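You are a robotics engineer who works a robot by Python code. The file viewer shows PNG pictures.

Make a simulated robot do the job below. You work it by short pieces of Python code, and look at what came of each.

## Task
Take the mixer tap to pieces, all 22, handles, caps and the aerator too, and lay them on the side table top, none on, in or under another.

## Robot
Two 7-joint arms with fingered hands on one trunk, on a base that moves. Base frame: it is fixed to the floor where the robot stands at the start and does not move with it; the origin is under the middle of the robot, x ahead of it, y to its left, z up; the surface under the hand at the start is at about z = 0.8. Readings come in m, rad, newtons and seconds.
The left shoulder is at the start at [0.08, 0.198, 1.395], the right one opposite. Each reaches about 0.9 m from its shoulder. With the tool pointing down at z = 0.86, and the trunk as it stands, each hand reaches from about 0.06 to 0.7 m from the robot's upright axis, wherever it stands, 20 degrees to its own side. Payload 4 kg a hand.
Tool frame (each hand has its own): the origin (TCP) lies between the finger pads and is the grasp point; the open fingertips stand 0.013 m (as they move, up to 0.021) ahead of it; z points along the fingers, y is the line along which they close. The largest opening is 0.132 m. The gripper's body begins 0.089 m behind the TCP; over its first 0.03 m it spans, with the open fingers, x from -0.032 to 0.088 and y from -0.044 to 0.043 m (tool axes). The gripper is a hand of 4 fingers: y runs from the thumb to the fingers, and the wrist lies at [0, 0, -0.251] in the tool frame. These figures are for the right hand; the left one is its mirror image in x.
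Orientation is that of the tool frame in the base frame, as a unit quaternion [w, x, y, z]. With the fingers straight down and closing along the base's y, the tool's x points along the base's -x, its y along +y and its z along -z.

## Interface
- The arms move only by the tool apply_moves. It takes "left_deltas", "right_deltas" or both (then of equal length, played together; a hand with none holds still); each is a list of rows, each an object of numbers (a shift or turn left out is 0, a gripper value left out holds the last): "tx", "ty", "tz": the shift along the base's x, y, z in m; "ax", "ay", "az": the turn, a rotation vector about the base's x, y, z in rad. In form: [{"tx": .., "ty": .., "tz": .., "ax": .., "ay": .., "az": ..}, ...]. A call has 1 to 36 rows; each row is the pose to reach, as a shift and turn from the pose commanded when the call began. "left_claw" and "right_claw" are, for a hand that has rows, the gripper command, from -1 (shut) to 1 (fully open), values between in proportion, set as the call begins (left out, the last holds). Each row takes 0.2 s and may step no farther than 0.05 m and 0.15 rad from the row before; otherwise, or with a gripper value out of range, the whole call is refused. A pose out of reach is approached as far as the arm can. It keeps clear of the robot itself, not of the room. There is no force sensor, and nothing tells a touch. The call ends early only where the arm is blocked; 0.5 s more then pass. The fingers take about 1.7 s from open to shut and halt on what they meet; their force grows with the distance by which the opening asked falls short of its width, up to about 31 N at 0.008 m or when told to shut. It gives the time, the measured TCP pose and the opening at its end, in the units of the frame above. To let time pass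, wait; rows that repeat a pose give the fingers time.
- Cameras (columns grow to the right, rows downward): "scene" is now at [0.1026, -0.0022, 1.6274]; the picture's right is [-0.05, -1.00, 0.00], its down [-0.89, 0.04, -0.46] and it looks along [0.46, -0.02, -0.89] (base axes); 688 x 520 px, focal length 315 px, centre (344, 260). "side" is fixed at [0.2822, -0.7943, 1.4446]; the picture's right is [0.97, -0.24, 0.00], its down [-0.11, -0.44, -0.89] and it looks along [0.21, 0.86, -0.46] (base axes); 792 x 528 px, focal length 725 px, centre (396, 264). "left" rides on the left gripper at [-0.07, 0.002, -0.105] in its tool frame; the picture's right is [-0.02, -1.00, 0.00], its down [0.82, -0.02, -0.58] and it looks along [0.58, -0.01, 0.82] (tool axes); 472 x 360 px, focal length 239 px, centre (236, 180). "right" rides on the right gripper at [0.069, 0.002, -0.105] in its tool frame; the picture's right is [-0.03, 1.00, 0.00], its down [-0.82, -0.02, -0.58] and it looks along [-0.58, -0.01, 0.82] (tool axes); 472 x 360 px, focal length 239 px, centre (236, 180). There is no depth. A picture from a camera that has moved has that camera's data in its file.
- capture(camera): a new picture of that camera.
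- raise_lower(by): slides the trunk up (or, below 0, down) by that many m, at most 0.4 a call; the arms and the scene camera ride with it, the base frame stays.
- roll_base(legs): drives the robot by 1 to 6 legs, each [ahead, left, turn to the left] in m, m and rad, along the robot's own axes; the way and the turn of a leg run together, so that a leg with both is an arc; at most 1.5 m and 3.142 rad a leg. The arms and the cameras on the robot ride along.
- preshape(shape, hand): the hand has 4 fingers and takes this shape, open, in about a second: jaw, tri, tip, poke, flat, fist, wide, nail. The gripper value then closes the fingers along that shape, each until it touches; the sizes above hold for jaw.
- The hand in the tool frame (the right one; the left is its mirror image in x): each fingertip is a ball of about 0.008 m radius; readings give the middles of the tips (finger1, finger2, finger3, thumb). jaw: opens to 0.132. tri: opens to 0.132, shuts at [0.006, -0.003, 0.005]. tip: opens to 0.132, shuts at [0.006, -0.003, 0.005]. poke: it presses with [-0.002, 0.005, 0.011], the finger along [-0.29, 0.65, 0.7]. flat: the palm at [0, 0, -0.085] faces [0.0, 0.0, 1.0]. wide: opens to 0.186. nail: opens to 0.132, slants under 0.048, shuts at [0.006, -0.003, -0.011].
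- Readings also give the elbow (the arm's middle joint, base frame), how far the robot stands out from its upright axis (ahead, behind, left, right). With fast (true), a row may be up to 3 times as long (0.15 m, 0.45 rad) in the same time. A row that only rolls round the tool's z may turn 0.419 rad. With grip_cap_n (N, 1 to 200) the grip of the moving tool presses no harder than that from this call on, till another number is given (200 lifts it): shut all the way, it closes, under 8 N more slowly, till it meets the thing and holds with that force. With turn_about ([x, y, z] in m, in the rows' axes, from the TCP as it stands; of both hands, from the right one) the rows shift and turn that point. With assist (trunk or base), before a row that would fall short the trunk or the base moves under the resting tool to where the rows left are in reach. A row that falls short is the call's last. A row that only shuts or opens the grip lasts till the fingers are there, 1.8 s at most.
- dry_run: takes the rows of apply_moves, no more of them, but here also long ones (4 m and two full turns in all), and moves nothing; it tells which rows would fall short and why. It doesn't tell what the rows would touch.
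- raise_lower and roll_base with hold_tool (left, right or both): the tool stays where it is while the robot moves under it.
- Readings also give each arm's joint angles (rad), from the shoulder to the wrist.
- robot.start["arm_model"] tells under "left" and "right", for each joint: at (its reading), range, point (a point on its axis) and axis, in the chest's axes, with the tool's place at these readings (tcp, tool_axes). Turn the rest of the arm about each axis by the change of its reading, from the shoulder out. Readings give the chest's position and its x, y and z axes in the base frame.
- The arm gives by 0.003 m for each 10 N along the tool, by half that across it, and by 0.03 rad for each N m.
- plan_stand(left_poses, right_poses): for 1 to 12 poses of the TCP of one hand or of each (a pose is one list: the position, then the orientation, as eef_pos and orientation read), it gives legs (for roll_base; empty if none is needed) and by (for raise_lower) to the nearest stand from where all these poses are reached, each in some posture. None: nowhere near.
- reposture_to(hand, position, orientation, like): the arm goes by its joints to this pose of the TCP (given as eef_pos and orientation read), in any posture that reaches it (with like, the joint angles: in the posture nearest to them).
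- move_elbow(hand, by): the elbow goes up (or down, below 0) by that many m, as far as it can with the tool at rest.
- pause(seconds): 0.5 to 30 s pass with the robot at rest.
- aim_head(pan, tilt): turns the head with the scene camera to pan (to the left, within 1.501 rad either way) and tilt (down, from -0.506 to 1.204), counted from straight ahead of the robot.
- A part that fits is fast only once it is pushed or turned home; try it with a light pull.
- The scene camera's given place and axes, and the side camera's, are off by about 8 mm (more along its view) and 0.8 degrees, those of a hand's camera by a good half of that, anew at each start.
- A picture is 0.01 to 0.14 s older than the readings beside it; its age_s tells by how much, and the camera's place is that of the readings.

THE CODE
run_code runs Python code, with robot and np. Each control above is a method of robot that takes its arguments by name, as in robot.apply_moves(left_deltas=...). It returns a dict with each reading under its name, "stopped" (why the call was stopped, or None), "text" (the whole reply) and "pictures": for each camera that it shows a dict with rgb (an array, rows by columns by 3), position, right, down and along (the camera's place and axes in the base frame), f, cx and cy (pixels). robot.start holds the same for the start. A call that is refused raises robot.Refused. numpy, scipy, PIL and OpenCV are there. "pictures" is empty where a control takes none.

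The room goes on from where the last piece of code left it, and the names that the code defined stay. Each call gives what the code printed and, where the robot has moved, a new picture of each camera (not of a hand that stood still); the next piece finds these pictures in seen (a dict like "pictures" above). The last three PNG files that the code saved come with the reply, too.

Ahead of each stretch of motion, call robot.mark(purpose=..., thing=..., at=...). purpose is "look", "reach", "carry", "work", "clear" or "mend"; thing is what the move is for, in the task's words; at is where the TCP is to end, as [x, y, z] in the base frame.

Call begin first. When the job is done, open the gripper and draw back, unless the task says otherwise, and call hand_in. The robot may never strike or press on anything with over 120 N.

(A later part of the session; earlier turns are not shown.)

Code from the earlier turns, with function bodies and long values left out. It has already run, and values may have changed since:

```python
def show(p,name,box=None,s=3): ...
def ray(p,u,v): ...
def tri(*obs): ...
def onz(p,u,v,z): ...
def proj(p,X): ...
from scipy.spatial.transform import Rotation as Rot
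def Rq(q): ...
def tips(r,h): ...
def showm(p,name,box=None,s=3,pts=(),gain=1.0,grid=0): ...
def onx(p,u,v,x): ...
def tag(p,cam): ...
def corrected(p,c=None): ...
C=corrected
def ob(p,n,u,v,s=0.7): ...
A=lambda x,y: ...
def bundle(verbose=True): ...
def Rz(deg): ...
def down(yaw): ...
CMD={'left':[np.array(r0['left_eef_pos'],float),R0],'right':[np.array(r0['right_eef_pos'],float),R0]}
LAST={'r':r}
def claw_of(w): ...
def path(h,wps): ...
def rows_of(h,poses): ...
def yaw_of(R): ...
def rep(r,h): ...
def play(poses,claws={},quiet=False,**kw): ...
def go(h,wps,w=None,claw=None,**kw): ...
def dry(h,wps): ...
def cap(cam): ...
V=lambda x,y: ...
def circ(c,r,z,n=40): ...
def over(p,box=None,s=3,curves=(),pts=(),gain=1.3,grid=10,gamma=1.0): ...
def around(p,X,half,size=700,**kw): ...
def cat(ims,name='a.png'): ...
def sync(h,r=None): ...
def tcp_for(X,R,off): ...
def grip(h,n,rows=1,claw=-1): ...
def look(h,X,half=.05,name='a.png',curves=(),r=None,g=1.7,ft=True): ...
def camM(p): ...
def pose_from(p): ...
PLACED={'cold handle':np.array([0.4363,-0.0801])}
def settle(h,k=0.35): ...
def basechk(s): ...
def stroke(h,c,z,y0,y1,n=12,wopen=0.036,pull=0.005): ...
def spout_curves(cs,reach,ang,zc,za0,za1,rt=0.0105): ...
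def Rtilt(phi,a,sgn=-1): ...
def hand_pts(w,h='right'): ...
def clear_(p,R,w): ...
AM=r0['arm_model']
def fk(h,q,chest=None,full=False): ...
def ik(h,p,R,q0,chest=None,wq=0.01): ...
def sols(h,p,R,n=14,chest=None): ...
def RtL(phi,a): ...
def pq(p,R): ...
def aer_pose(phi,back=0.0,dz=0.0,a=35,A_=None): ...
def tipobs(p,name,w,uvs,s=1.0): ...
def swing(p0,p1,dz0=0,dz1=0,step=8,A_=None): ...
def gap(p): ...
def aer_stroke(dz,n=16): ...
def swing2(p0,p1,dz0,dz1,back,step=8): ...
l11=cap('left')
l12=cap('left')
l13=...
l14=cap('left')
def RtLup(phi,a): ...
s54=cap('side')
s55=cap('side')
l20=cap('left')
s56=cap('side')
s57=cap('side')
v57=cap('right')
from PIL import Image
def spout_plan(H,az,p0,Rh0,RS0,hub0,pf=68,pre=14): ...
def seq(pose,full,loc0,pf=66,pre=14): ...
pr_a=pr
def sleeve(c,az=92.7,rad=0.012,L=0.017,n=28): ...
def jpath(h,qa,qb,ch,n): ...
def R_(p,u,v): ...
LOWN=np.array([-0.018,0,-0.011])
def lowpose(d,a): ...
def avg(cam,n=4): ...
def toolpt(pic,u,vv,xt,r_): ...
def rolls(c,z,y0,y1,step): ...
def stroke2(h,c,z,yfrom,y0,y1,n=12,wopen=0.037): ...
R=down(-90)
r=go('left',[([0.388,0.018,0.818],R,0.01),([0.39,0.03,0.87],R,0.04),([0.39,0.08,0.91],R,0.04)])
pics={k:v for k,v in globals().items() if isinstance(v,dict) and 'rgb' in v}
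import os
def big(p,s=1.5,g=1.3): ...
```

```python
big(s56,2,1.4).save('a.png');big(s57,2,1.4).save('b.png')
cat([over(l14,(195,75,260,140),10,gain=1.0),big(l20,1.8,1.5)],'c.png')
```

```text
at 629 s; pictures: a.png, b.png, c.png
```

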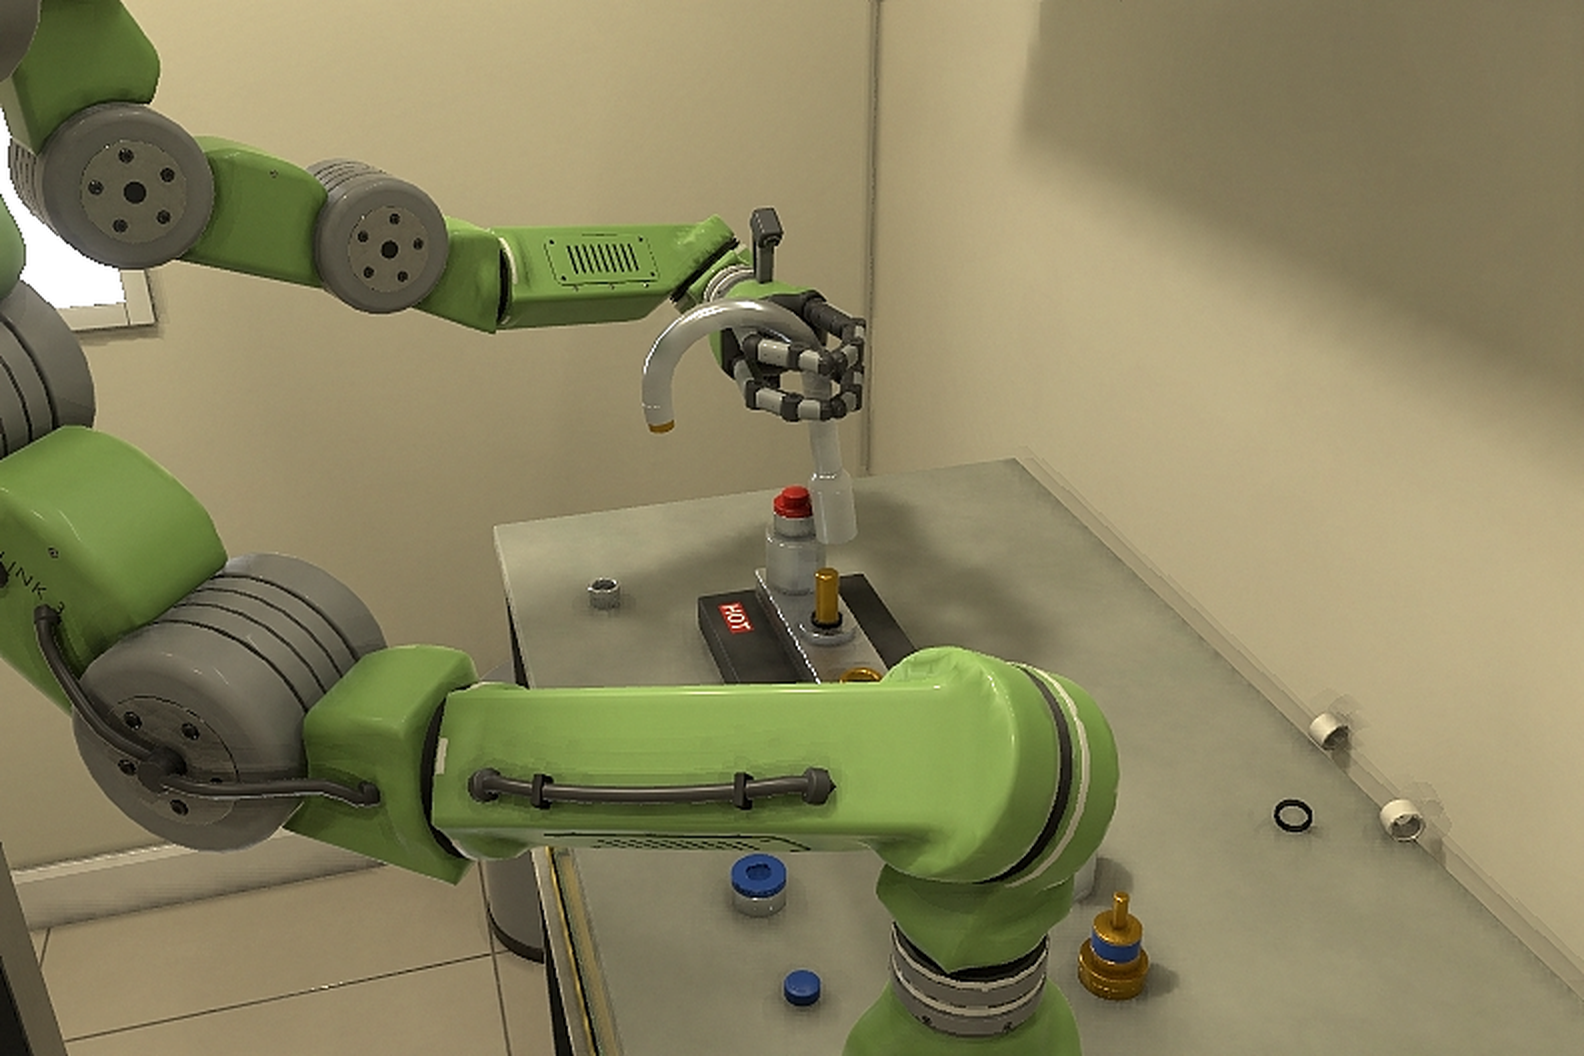

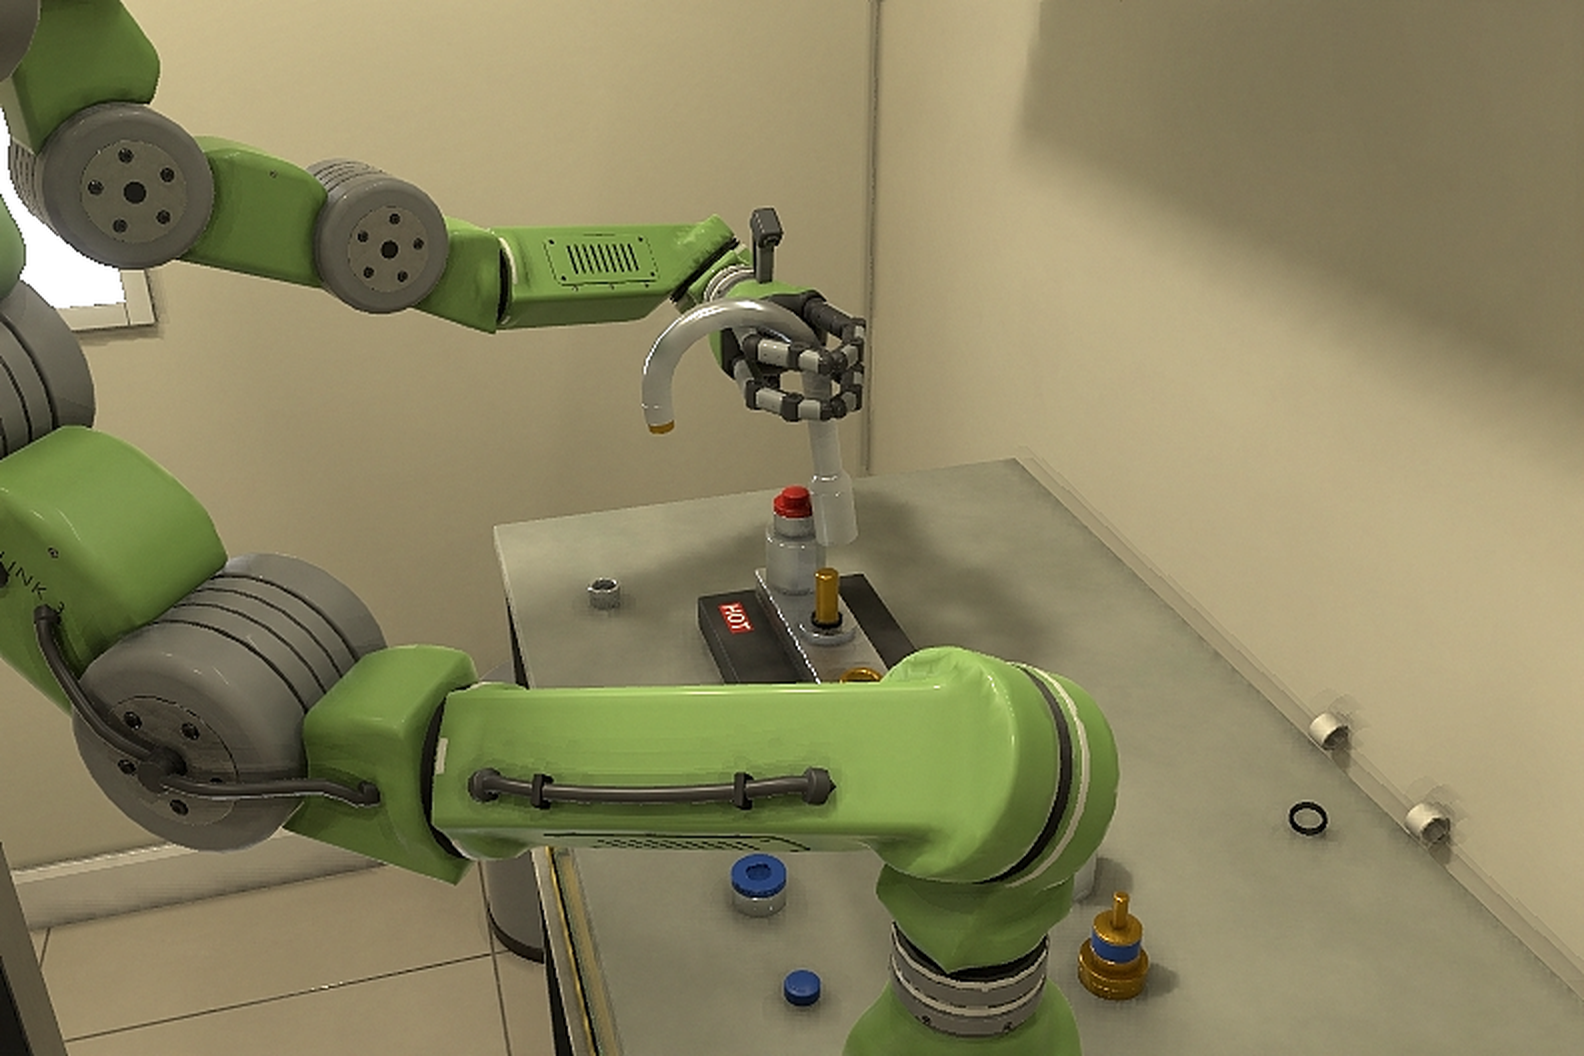

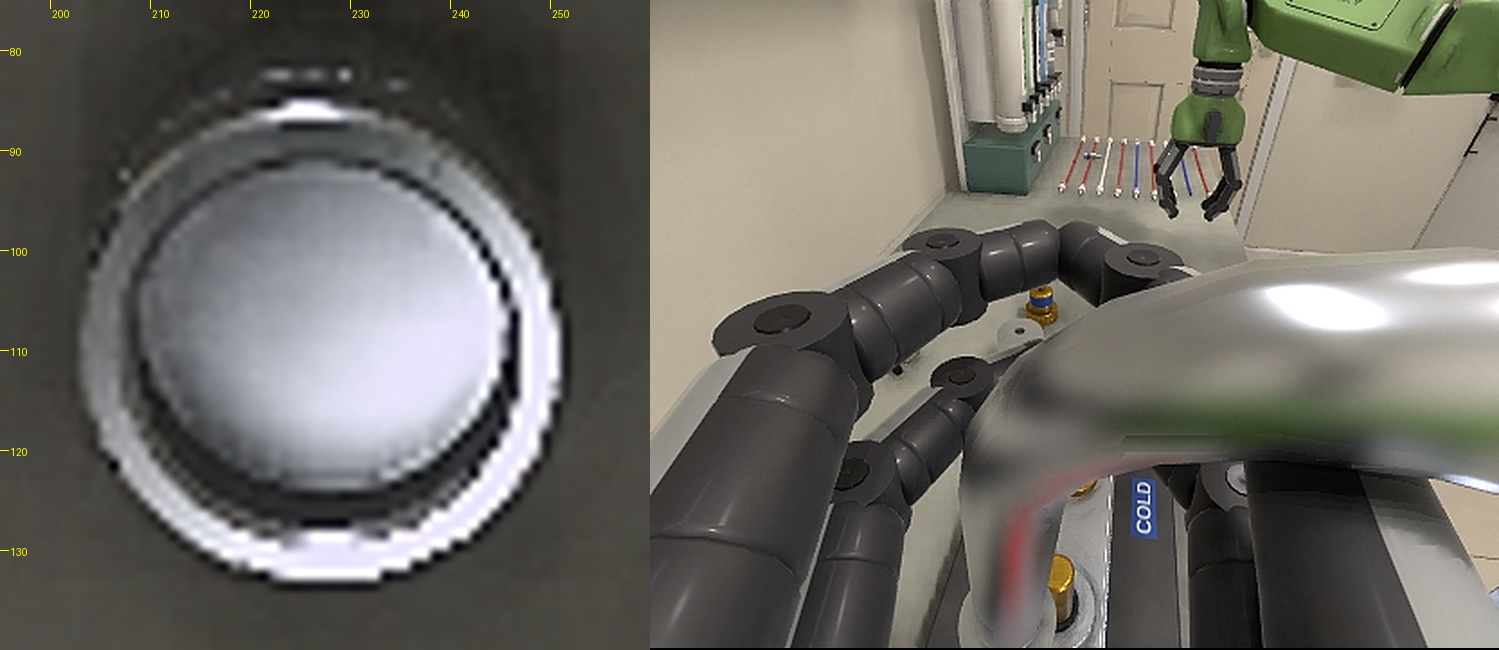

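```python
sd=avg('side',6);sc=avg('scene',6)
cat([over(sd,(335,270,505,410),5,gain=3.0),over(sc,(265,215,395,310),6,gain=3.0)],'a.png')
over(sc,(170,150,688,420),3,gain=1.8).save('b.png')
cat([big(pr_a,1.6,1.6),big(v57,1.6,1.6)],'c.png')
```

```text
at 629 s; pictures: a.png, b.png, c.png
```

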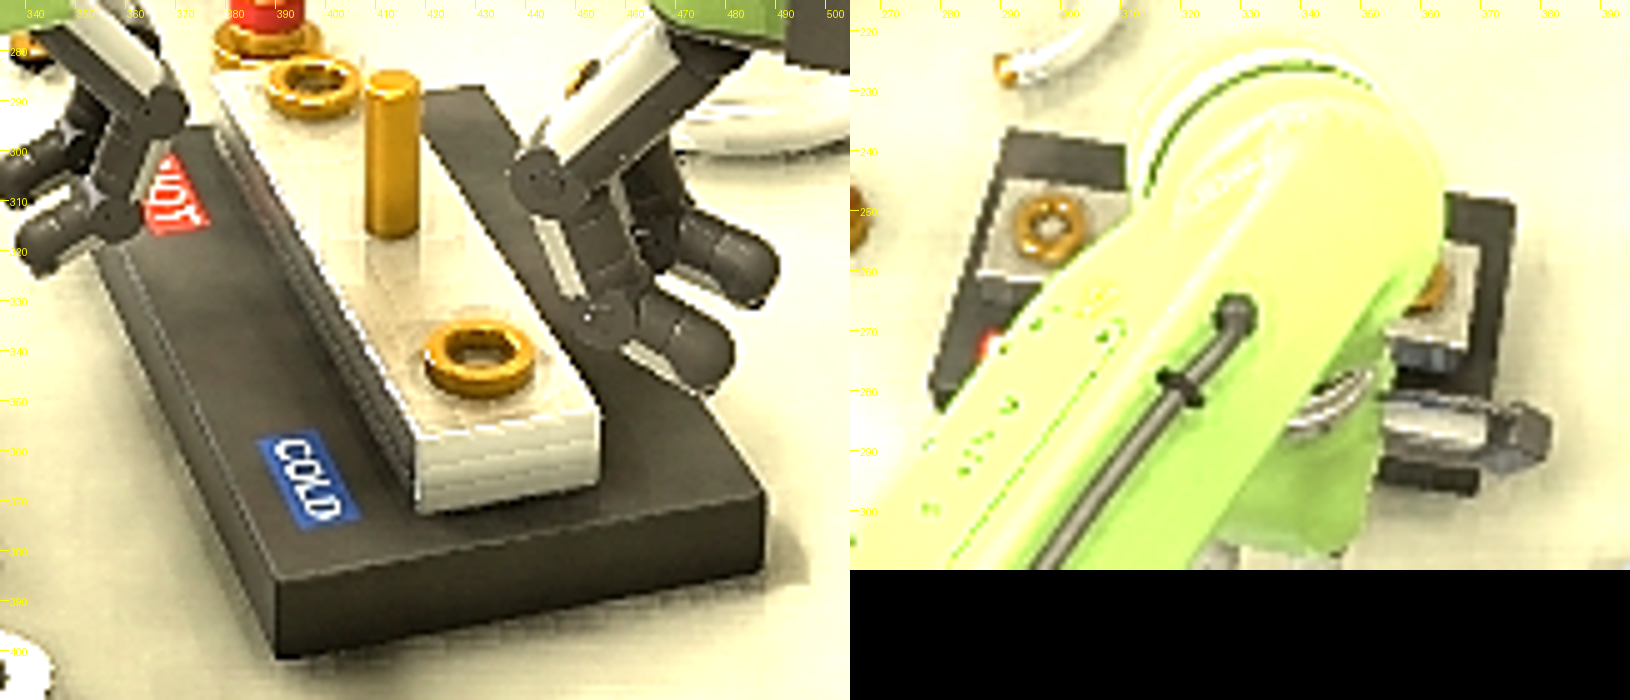

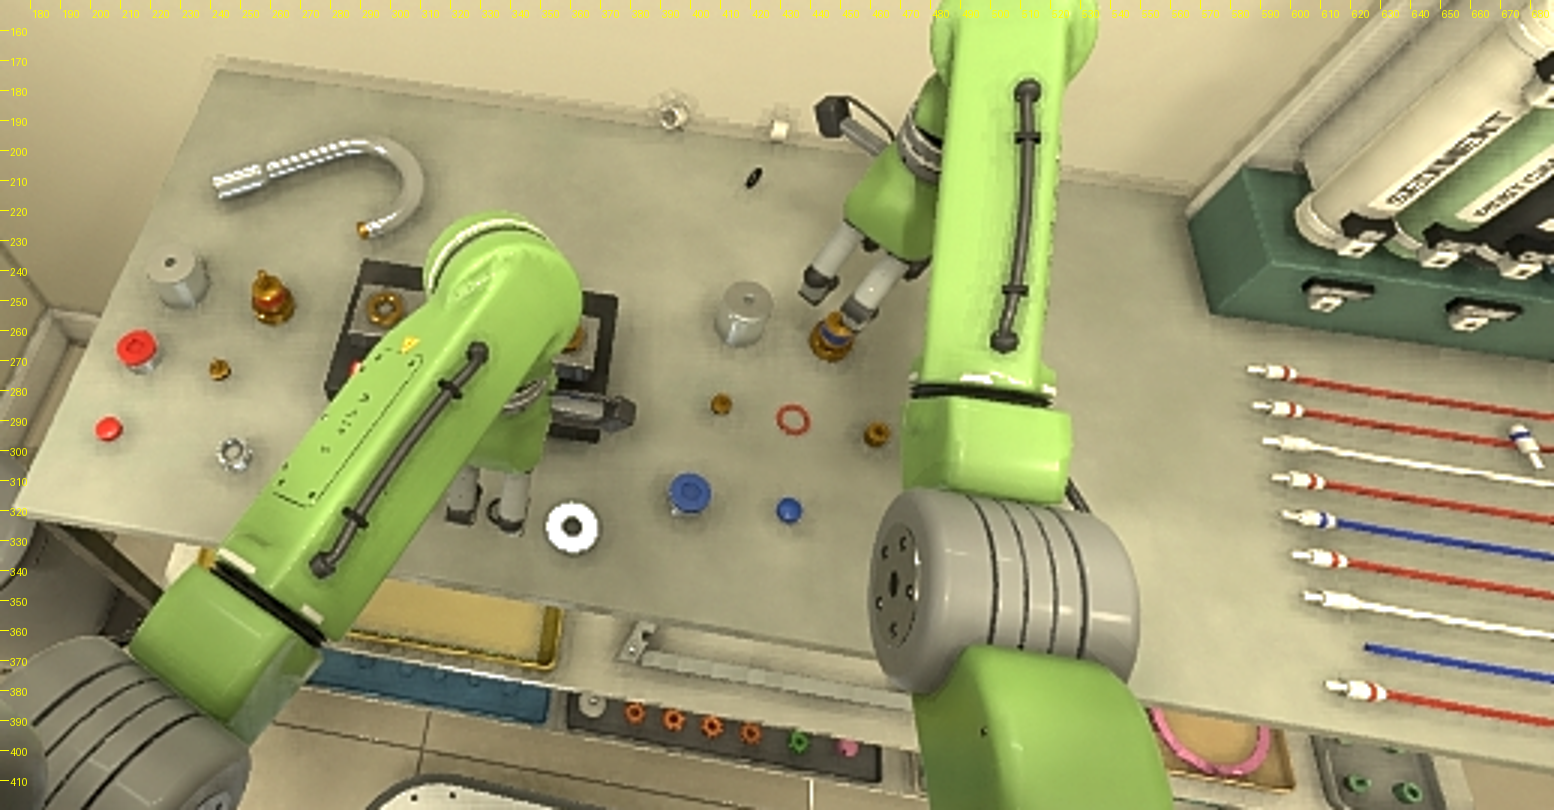

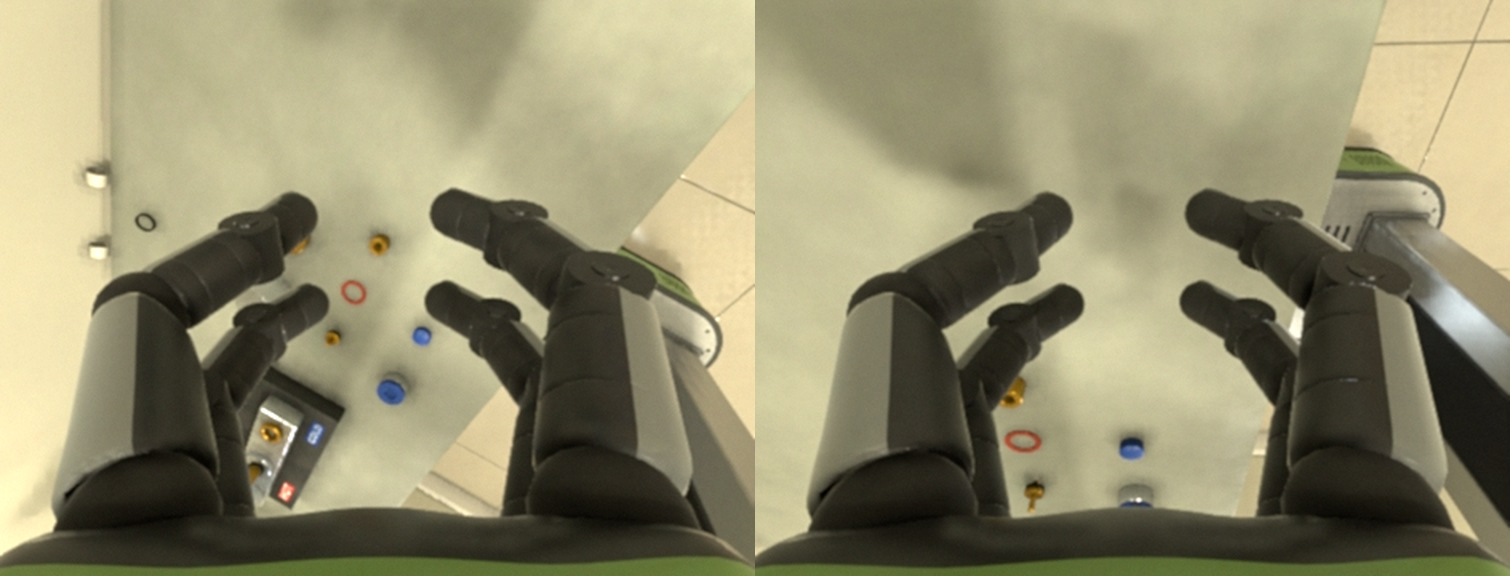

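```python
cat([over(sc,(230,190,290,230),13,gain=1.5),over(sd,(420,225,490,275),11,gain=1.5)],'a.png')
print(onz(C(sc),242,213,0.816).round(4),onz(C(sc),258,208.5,0.816).round(4),onz(C(sc),288,199,0.812).round(4))
print(LAST['r']['left_joint angles'],LAST['r']['chest position'])
print(AM['left']['range'])
```

```text
[0.6755 0.4588 0.816 ] [0.7044 0.4149 0.816 ] [0.768 0.333 0.812]
[-0.367, -0.826, 1.682, 0.782, 0.668, -2.004, 1.026] [-0.0017, 0.0011, 1.3726]
[[-1.8675, 1.8675], [-1.15192, 2.16421], [-0.45379, 1.65806], [0.03491, 2.56563], [-2.86234, 2.86234], [-2.86234, 2.86234], [-3.00197, 3.00197]]
at 629 s; pictures: a.png
```

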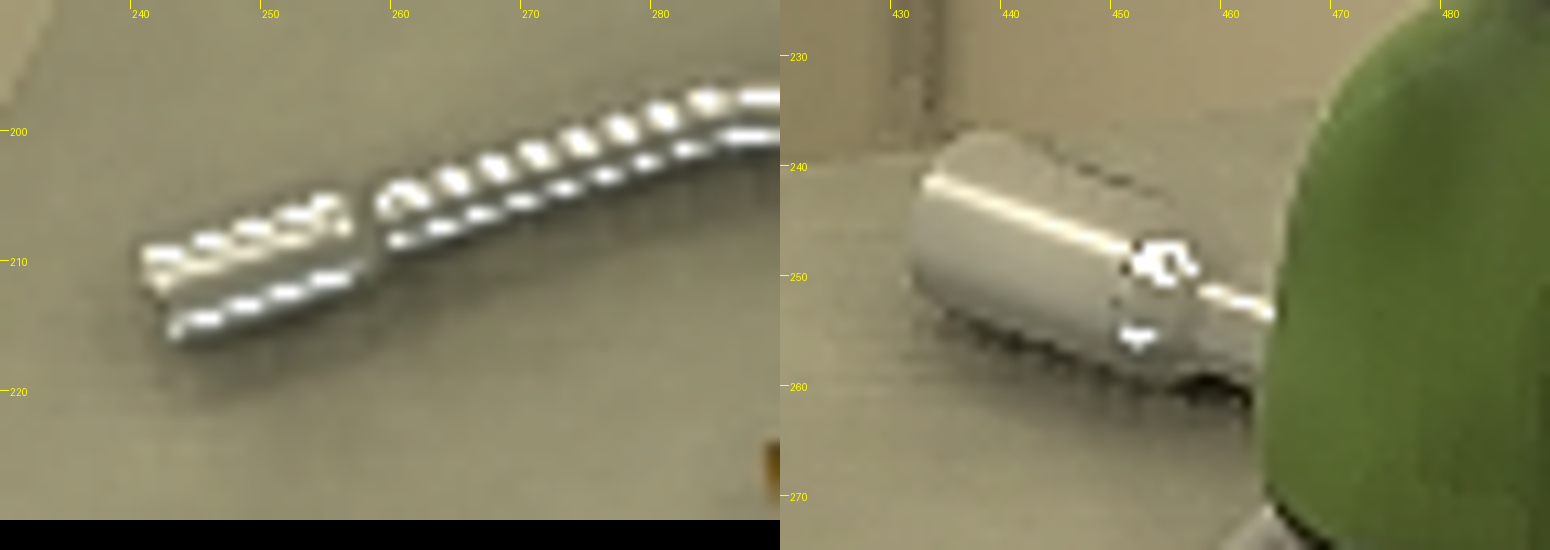

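```python
def rsq(h,rad,z,b=(-0.0046,0,0.006)):
    P=[]
    for k,(sx,sy) in enumerate([(1,1),(-1,1),(-1,-1),(1,-1)]):
        for a in np.linspace(0,90,12)+90*k:
            P.append([sx*(h-rad)+rad*np.cos(np.radians(a)),sy*(h-rad)+rad*np.sin(np.radians(a)),z])
    P=np.array(P);Q=[]
    for i in range(len(P)):
        a_,b_=P[i],P[(i+1)%len(P)];n=max(1,int(np.linalg.norm(a_-b_)/0.015))
        Q+=[a_+(b_-a_)*j/n for j in range(n)]
    Q=Rz(np.degrees(b[2])).apply(np.array(Q))+[b[0],b[1],0];return Q
over(sc,(200,320,520,500),5,gain=2.0,curves=[rsq(0.275,0.12,0.28)]).save('a.png')
over(sd,(200,280,340,528),4,gain=2.5).save('b.png')
for z in (0.2,0.25,0.3,0.35):
    print(z,[onz(C(sc),u,v_,z).round(3).tolist() for u,v_ in [(312,408),(375,418),(402,455),(277,465),(292,421),(394,430)]])
```

```text
0.2 [[0.217, 0.152, 0.2], [0.234, -0.106, 0.2], [0.129, -0.227, 0.2], [0.001, 0.231, 0.2], [0.155, 0.218, 0.2], [0.207, -0.187, 0.2]]
0.25 [[0.213, 0.147, 0.25], [0.229, -0.102, 0.25], [0.128, -0.219, 0.25], [0.005, 0.223, 0.25], [0.153, 0.211, 0.25], [0.203, -0.18, 0.25]]
0.3 [[0.209, 0.142, 0.3], [0.224, -0.098, 0.3], [0.127, -0.21, 0.3], [0.008, 0.216, 0.3], [0.151, 0.204, 0.3], [0.199, -0.172, 0.3]]
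0.35 [[0.205, 0.137, 0.35], [0.219, -0.093, 0.35], [0.126, -0.202, 0.35], [0.012, 0.208, 0.35], [0.149, 0.196, 0.35], [0.195, -0.165, 0.35]]
at 629 s; pictures: a.png, b.png
```

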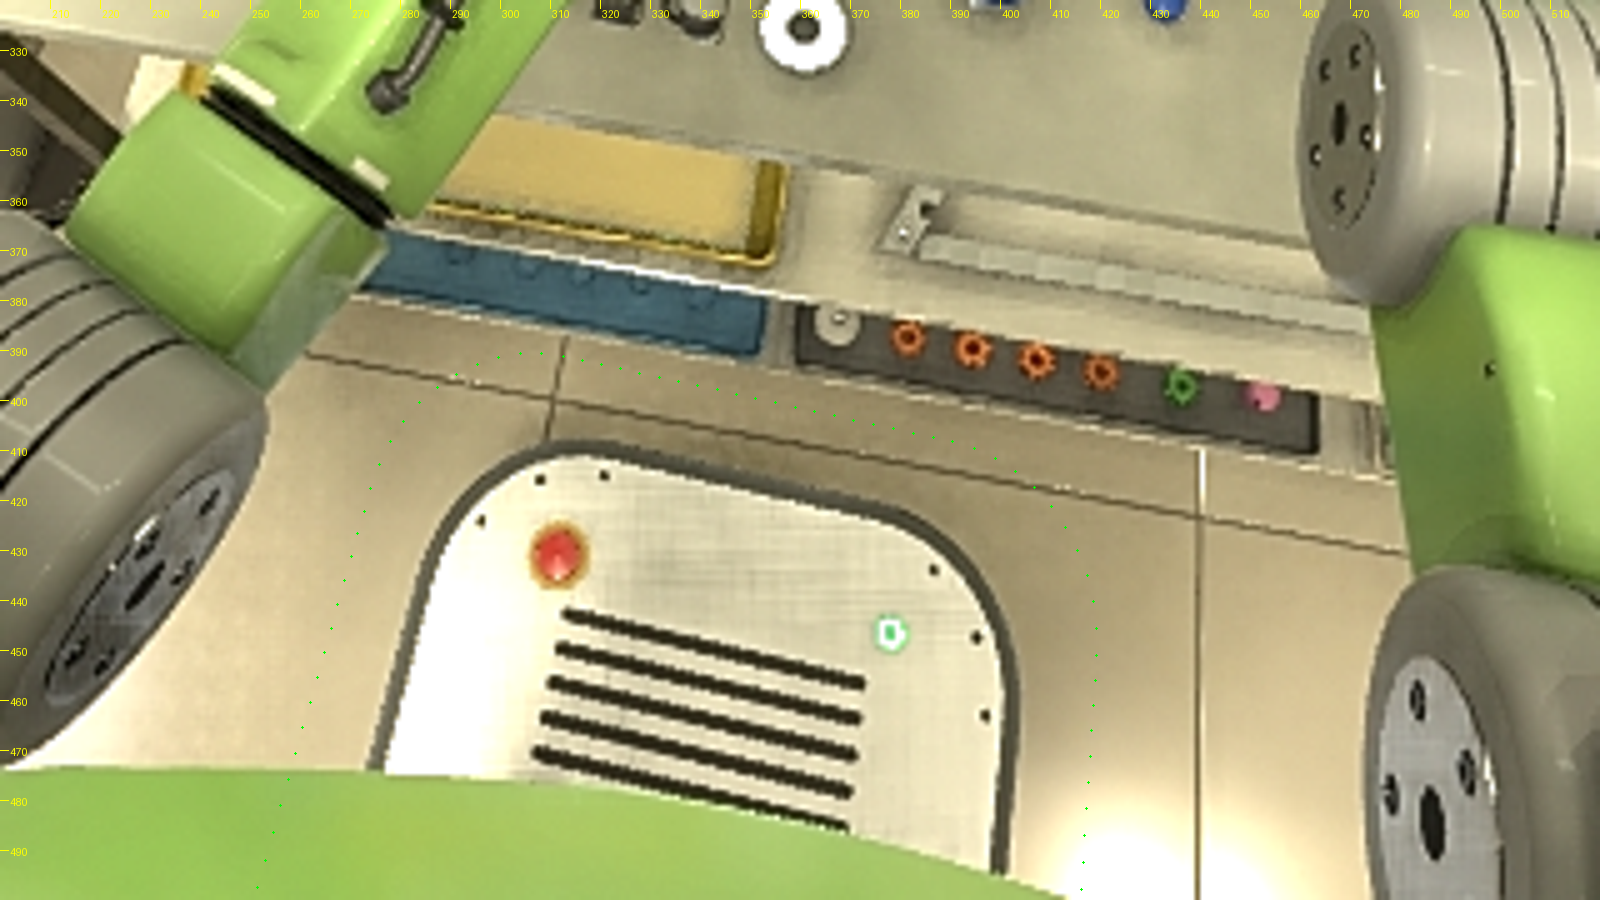

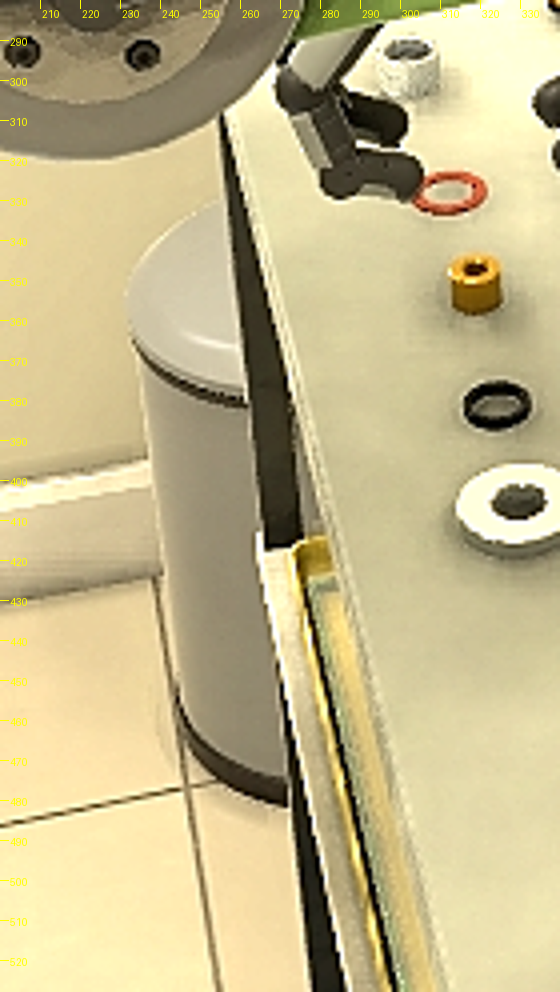

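```python
def tob(p,R,b):
    Rb=Rz(b[2]);return Rb.inv().apply(np.array(p)-[b[0],b[1],0]),Rb.inv()*R
def ikb(h,p,R,q0,b,cz,wq=0.01):
    pb,Rb_=tob(p,R,b);return ik(h,pb,Rb_,q0,np.array([0.003,0,cz]),wq)
def fkb(h,q,b,cz):
    p,Rm,pts=fk(h,q,np.array([0.003,0,cz]),True);Rb=Rz(b[2]);o=np.array([b[0],b[1],0])
    return Rb.apply(p)+o,Rb*Rot.from_matrix(Rm),Rb.apply(pts)+o
print(AM['right']['range'])
qr=np.array(LAST['r']['right_joint angles'])
Rs=Rtilt(182.7,81,-1);print(Rs.as_matrix().round(2))
T1=tcp_for([0.890,-0.013,0.8155],Rs,LOWN);T2=tcp_for([0.895,-0.131,0.8155],Rs,LOWN);print(T1,T2)
for yaw in (45,60,75,92.7):
  for by in (-0.2,-0.1,0.0):
    for cz in (1.12,1.2):
        b=(0.035,by,yaw);o=[]
        for T in (T1,T2):
            q,ep,er=ikb('right',T,Rs,np.array([-0.5,0.3,0.9,0.5,0.8,-1.8,0.]),b,cz,0.003)
            o.append((round(ep*1e3,1),q.round(2).tolist()))
        print(b,cz,fkb('right',q,b,cz)[2][1].round(3),o)
```

```text
[[-1.8675, 1.8675], [-1.15192, 2.16421], [-0.45379, 1.65806], [0.03491, 2.56563], [-2.86234, 2.86234], [-2.86234, 2.86234], [-3.00197, 3.00197]]
[[-0.99 -0.05  0.16]
 [-0.05  1.    0.01]
 [-0.16 -0.   -0.99]]
[ 0.87396021 -0.01375642  0.80181961] [ 0.87896021 -0.13175642  0.80181961]
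(0.035, -0.2, 45) 1.12 [ 0.232 -0.284  1.12 ] [(np.float64(6.9), [0.37, 1.46, -0.21, 0.33, 0.44, -1.67, -0.69]), (np.float64(0.0), [0.54, 1.07, 0.31, 0.32, 0.57, -1.89, -0.77])]
(0.035, -0.2, 45) 1.2 [ 0.232 -0.284  1.2  ] [(np.float64(13.0), [0.37, 1.33, -0.21, 0.33, 0.36, -1.46, -0.77]), (np.float64(0.0), [0.54, 1.17, 0.01, 0.32, 0.45, -1.61, -0.89])]
(0.035, -0.1, 45) 1.12 [ 0.232 -0.184  1.12 ] [(np.float64(0.0), [0.51, 1.07, 0.32, 0.32, 0.57, -1.89, -0.74]), (np.float64(0.0), [0.7, 0.91, 0.49, 0.37, 0.64, -1.98, -0.89])]
(0.035, -0.1, 45) 1.2 [ 0.232 -0.184  1.2  ] [(np.float64(0.0), [0.51, 1.17, 0.02, 0.32, 0.45, -1.62, -0.86]), (np.float64(0.0), [0.7, 0.92, 0.32, 0.36, 0.52, -1.73, -1.0])]
(0.035, 0.0, 45) 1.12 [ 0.232 -0.084  1.12 ] [(np.float64(0.0), [0.67, 0.88, 0.52, 0.38, 0.64, -1.99, -0.85]), (np.float64(0.0), [0.87, 0.91, 0.48, 0.39, 0.67, -1.99, -1.04])]
(0.035, 0.0, 45) 1.2 [ 0.232 -0.084  1.2  ] [(np.float64(0.0), [0.67, 0.88, 0.36, 0.37, 0.53, -1.75, -0.97]), (np.float64(0.0), [0.87, 0.92, 0.31, 0.37, 0.55, -1.74, -1.17])]
(0.035, -0.2, 60) 1.12 [ 0.247 -0.23   1.12 ] [(np.float64(0.0), [0.7, 1.07, 0.32, 0.32, 0.56, -1.89, -0.66]), (np.float64(0.0), [0.89, 0.83, 0.58, 0.39, 0.65, -2.02, -0.79])]
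(0.035, -0.2, 60) 1.2 [ 0.247 -0.23   1.2  ] [(np.float64(0.0), [0.7, 1.16, 0.03, 0.32, 0.43, -1.62, -0.78]), (np.float64(0.0), [0.89, 0.82, 0.43, 0.38, 0.53, -1.78, -0.9])]
(0.035, -0.1, 60) 1.12 [ 0.247 -0.13   1.12 ] [(np.float64(0.0), [0.85, 0.82, 0.6, 0.39, 0.65, -2.02, -0.76]), (np.float64(0.0), [1.05, 0.77, 0.63, 0.43, 0.7, -2.06, -0.93])]
(0.035, -0.1, 60) 1.2 [ 0.247 -0.13   1.2  ] [(np.float64(0.0), [0.85, 0.81, 0.44, 0.39, 0.53, -1.79, -0.87]), (np.float64(0.0), [1.05, 0.76, 0.49, 0.42, 0.58, -1.82, -1.05])]
(0.035, 0.0, 60) 1.12 [ 0.247 -0.03   1.12 ] [(np.float64(0.0), [1.02, 0.74, 0.67, 0.44, 0.7, -2.07, -0.89]), (np.float64(0.0), [1.22, 0.84, 0.55, 0.42, 0.71, -2.03, -1.11])]
(0.035, 0.0, 60) 1.2 [ 0.247 -0.03   1.2  ] [(np.float64(0.0), [1.02, 0.72, 0.53, 0.43, 0.58, -1.84, -1.01]), (np.float64(0.0), [1.22, 0.84, 0.4, 0.4, 0.59, -1.79, -1.23])]
(0.035, -0.2, 75) 1.12 [ 0.247 -0.175  1.12 ] [(np.float64(0.0), [1.04, 0.89, 0.52, 0.36, 0.62, -1.98, -0.71]), (np.float64(0.0), [1.24, 0.78, 0.63, 0.42, 0.68, -2.05, -0.86])]
(0.035, -0.2, 75) 1.2 [ 0.247 -0.175  1.2  ] [(np.float64(0.0), [1.05, 0.9, 0.35, 0.35, 0.5, -1.74, -0.82]), (np.float64(0.0), [1.24, 0.76, 0.49, 0.41, 0.56, -1.81, -0.98])]
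(0.035, -0.1, 75) 1.12 [ 0.247 -0.075  1.12 ] [(np.float64(0.0), [1.21, 0.75, 0.66, 0.42, 0.68, -2.06, -0.82]), (np.float64(0.0), [1.41, 0.79, 0.61, 0.43, 0.71, -2.06, -1.02])]
(0.035, -0.1, 75) 1.2 [ 0.247 -0.075  1.2  ] [(np.float64(0.0), [1.21, 0.73, 0.52, 0.42, 0.56, -1.83, -0.94]), (np.float64(0.0), [1.41, 0.78, 0.46, 0.42, 0.59, -1.82, -1.15])]
(0.035, 0.0, 75) 1.12 [0.247 0.025 1.12 ] [(np.float64(0.0), [1.38, 0.74, 0.66, 0.44, 0.72, -2.08, -0.98]), (np.float64(0.0), [1.57, 0.94, 0.44, 0.39, 0.7, -1.99, -1.22])]
(0.035, 0.0, 75) 1.2 [0.247 0.025 1.2  ] [(np.float64(0.0), [1.38, 0.72, 0.52, 0.44, 0.6, -1.84, -1.11]), (np.float64(0.0), [1.57, 0.96, 0.26, 0.37, 0.58, -1.73, -1.35])]
(0.035, -0.2, 92.7) 1.12 [ 0.23  -0.111  1.12 ] [(np.float64(0.0), [1.46, 0.93, 0.47, 0.36, 0.62, -1.96, -0.82]), (np.float64(0.0), [1.65, 0.91, 0.48, 0.38, 0.66, -1.98, -1.0])]
(0.035, -0.2, 92.7) 1.2 [ 0.23  -0.111  1.2  ] [(np.float64(0.0), [1.46, 0.95, 0.29, 0.35, 0.51, -1.72, -0.93]), (np.float64(0.0), [1.66, 0.92, 0.31, 0.37, 0.54, -1.74, -1.12])]
(0.035, -0.1, 92.7) 1.12 [ 0.23  -0.011  1.12 ] [(np.float64(0.0), [1.63, 0.87, 0.53, 0.39, 0.67, -2.0, -0.96]), (np.float64(0.0), [1.82, 1.03, 0.35, 0.36, 0.66, -1.93, -1.19])]
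(0.035, -0.1, 92.7) 1.2 [ 0.23  -0.011  1.2  ] [(np.float64(0.0), [1.63, 0.87, 0.37, 0.38, 0.55, -1.76, -1.08]), (np.float64(0.0), [1.82, 1.09, 0.12, 0.34, 0.54, -1.66, -1.32])]
(0.035, 0.0, 92.7) 1.12 [0.23  0.089 1.12 ] [(np.float64(0.0), [1.79, 0.94, 0.44, 0.39, 0.68, -1.97, -1.14]), (np.float64(25.4), [1.87, 1.46, -0.21, 0.33, 0.4, -1.71, -1.33])]
(0.035, 0.0, 92.7) 1.2 [0.23  0.089 1.2  ] [(np.float64(0.0), [1.79, 0.97, 0.26, 0.36, 0.56, -1.72, -1.26]), (np.float64(26.6), [1.87, 1.34, -0.21, 0.33, 0.32, -1.5, -1.39])]
at 629 s; pictures: none, as the robot has not moved
```

```python
def leg_to(tx,ty,th,r=None):
    r=r or LAST['r'];x,y,h=r['robot x, y, heading'];d=Rot.from_rotvec([0,0,-h]).apply([tx-x,ty-y,0])[:2];t=th-h
    M=np.eye(2) if abs(t)<1e-6 else np.array([[np.sin(t),-(1-np.cos(t))],[1-np.cos(t),np.sin(t)]])/t
    a=np.linalg.solve(M,d);return [float(a[0]),float(a[1]),float(t)]
robot.mark(purpose='mend',thing='sleeves lodged between table and wall',at=[0.879,-0.132,0.802])
lg=leg_to(0.022,-0.08,np.radians(60));print(lg)
r=robot.roll_base(legs=[lg],hold_tool='right');LAST['r']=r
print(r['text'])
```

```text
[-0.017908938636470067, -0.08619909853569986, 1.0411975511965976]
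t: 637.3
left_eef_pos: [0.1576, 0.2959, 0.9099]
left_orientation: [0.001, 0.269, 0.963, 0.0]
left_gripper_width: 0.0426
left_shape: nail
left_fingertips: [[-0.0179, 0.03, -0.0087], [0.0176, 0.0298, -0.0111], [0.0191, -0.0292, -0.0104], [-0.0187, -0.0295, -0.0111]]
left_joint angles: [-0.367, -0.819, 1.681, 0.777, 0.667, -2.005, 1.026]
left_elbow: [-0.0848, 0.1075, 1.1756]
right_eef_pos: [0.558, -0.1801, 1.0016]
right_orientation: [-0.004, 0.89, 0.455, 0.0]
right_gripper_width: 0.0398
right_shape: nail
right_fingertips: [[0.0186, 0.0276, -0.0104], [-0.0177, 0.0276, -0.0103], [-0.0173, -0.0283, -0.0106], [0.0189, -0.0284, -0.011]]
right_joint angles: [1.239, -0.682, 1.499, 1.201, 1.178, -2.726, 1.593]
right_elbow: [0.2703, -0.1227, 1.1565]
trunk travel left (down, up): [-0.783, 0.057]
robot x, y, heading: [0.0217, -0.076, 1.032]
stands out: [0.47, 0.275, 0.313, 0.589]
chest position: [0.0235, -0.0802, 1.3737]
chest axes: [[0.5139, 0.8578, -0.0008], [-0.8578, 0.5139, 0.0005], [0.0008, 0.0004, 1.0]]
head pan, tilt: [0.199, 1.002]
at 637 s; pictures: scene, right, left, side
```

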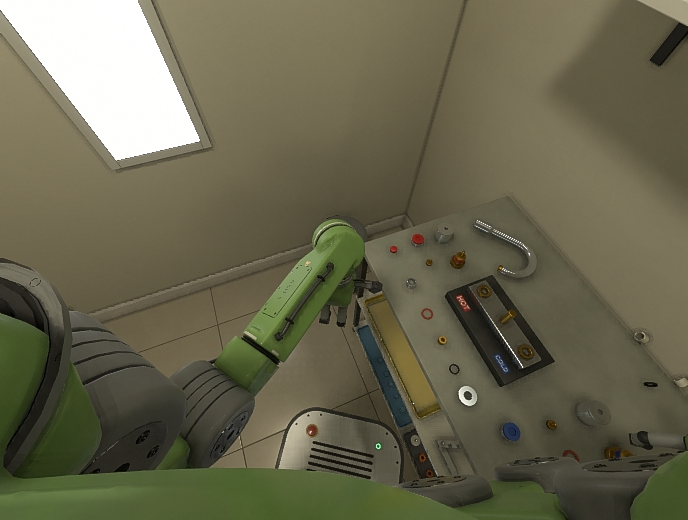

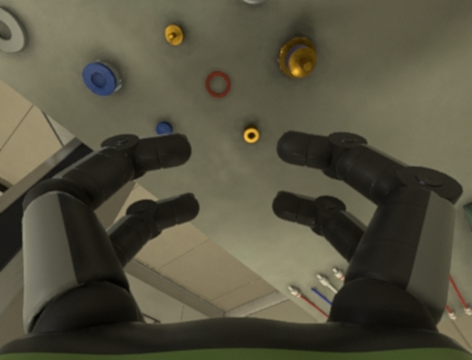

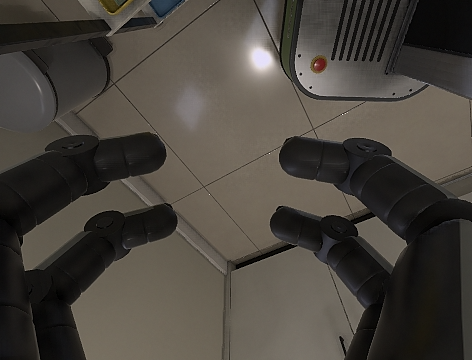

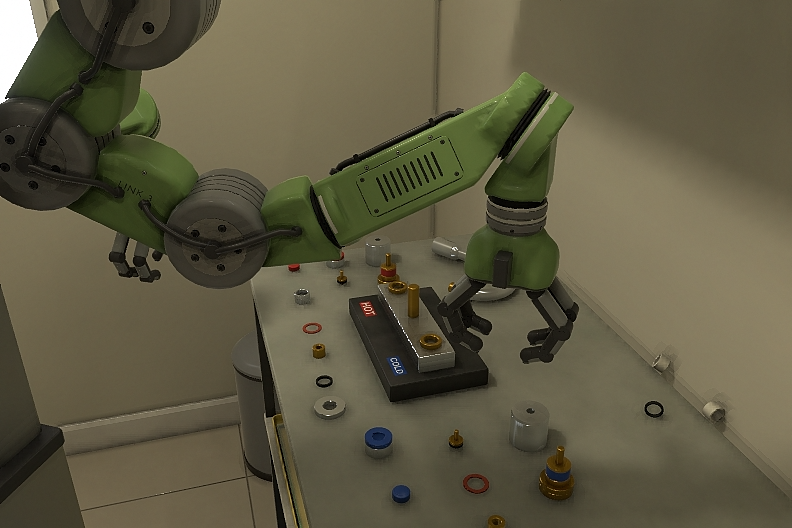

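```python
sync('left');sync('right')
print(CMD['right'][0])
PRE=np.array([0.79,-0.133,0.895])
poses=path('right',[([0.70,-0.15,0.95],down(320),0.04),(PRE,Rs,0.03)])
print(len(poses))
print(robot.dry_run(right_deltas=rows_of('right',poses))['text'])
```

```text
[ 0.558  -0.1801  1.0016]
17
every row is in reach
right fingertips at the last pose, as now bent (base frame): [[0.767, -0.105, 0.903], [0.802, -0.103, 0.908], [0.805, -0.159, 0.908], [0.768, -0.161, 0.903]]
at 637 s; pictures: scene, side
```

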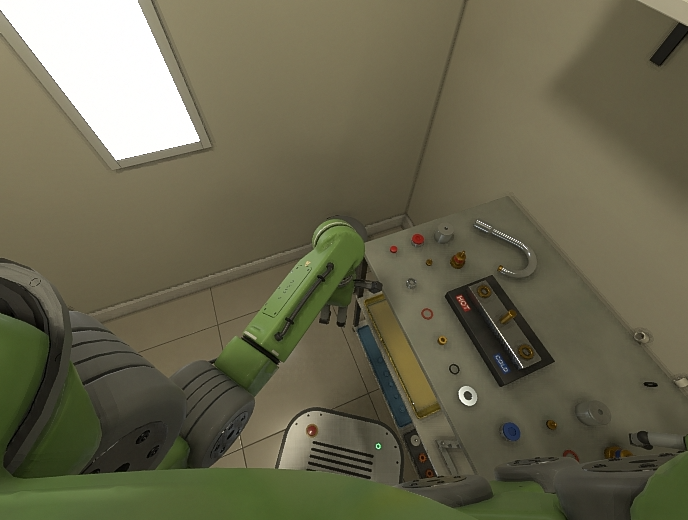

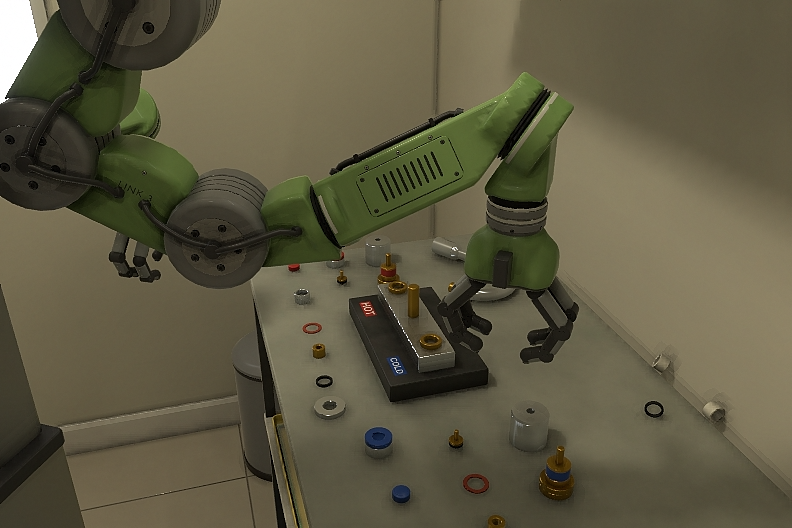

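```python
PRE=np.array([0.83,-0.133,0.868])
poses=path('right',[([0.71,-0.15,0.95],down(320),0.04),([0.81,-0.135,0.895],Rs,0.03),(PRE,Rs,0.02)])
t=robot.dry_run(right_deltas=rows_of('right',poses))['text'];print(t)
if 'every row' in t:
    r=play({'right':poses},{'right':claw_of(0.032)})
    print(r['right_joint angles'],r['right_elbow'],r['chest position'])
    r=robot.raise_lower(by=float(1.22-r['chest position'][2]),hold_tool='right');LAST['r']=r
    print(r['text'])
    v,s=look('right',[0.895,-0.131,0.812],0.05,'a.png')
```

```text
every row is in reach
right fingertips at the last pose, as now bent (base frame): [[0.807, -0.105, 0.876], [0.842, -0.103, 0.881], [0.845, -0.159, 0.881], [0.808, -0.161, 0.876]]
t642.2 right pos [ 0.8285 -0.1328  0.8688] err(mm) [-1.5  0.2  0.8] rot err(deg) [-0.2  0.   0.2] yaw 2.9 w 0.0323 j7 -1.134 stop None
[1.068, 0.637, 0.206, 0.742, 0.534, -1.712, -1.134] [0.4776, -0.122, 1.1517] [0.0256, -0.0798, 1.3706]
t: 648.1
left_eef_pos: [0.1595, 0.2963, 0.7776]
left_orientation: [0.0, 0.269, 0.963, -0.001]
left_gripper_width: 0.0426
left_shape: nail
left_fingertips: [[-0.0179, 0.03, -0.0087], [0.0176, 0.0298, -0.0111], [0.0191, -0.0292, -0.0104], [-0.0187, -0.0295, -0.0111]]
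left_joint angles: [-0.365, -0.784, 1.587, 0.827, 0.663, -1.995, 1.019]
left_elbow: [-0.085, 0.1099, 1.0435]
right_eef_pos: [0.8281, -0.1333, 0.8692]
right_orientation: [0.077, -0.025, 0.997, 0.001]
right_gripper_width: 0.0323
right_shape: nail
right_fingertips: [[0.0184, 0.0235, -0.0112], [-0.0179, 0.0228, -0.0106], [-0.0181, -0.024, -0.0111], [0.0189, -0.0234, -0.0112]]
right_joint angles: [1.07, 0.627, 0.314, 0.972, 0.78, -2.187, -0.885]
right_elbow: [0.4874, -0.1257, 1.0516]
right hand out of reach, approached as far as the arm can: row 1
trunk travel left (down, up): [-0.666, 0.174]
robot x, y, heading: [0.0217, -0.0759, 1.032]
stands out: [0.47, 0.275, 0.31, 0.777]
chest position: [0.0247, -0.0797, 1.2577]
chest axes: [[0.5142, 0.8577, -0.0015], [-0.8577, 0.5142, 0.0017], [0.0022, 0.0004, 1.0]]
head pan, tilt: [0.199, 1.002]
at 648 s; pictures: scene, right, left, side, a.png
```

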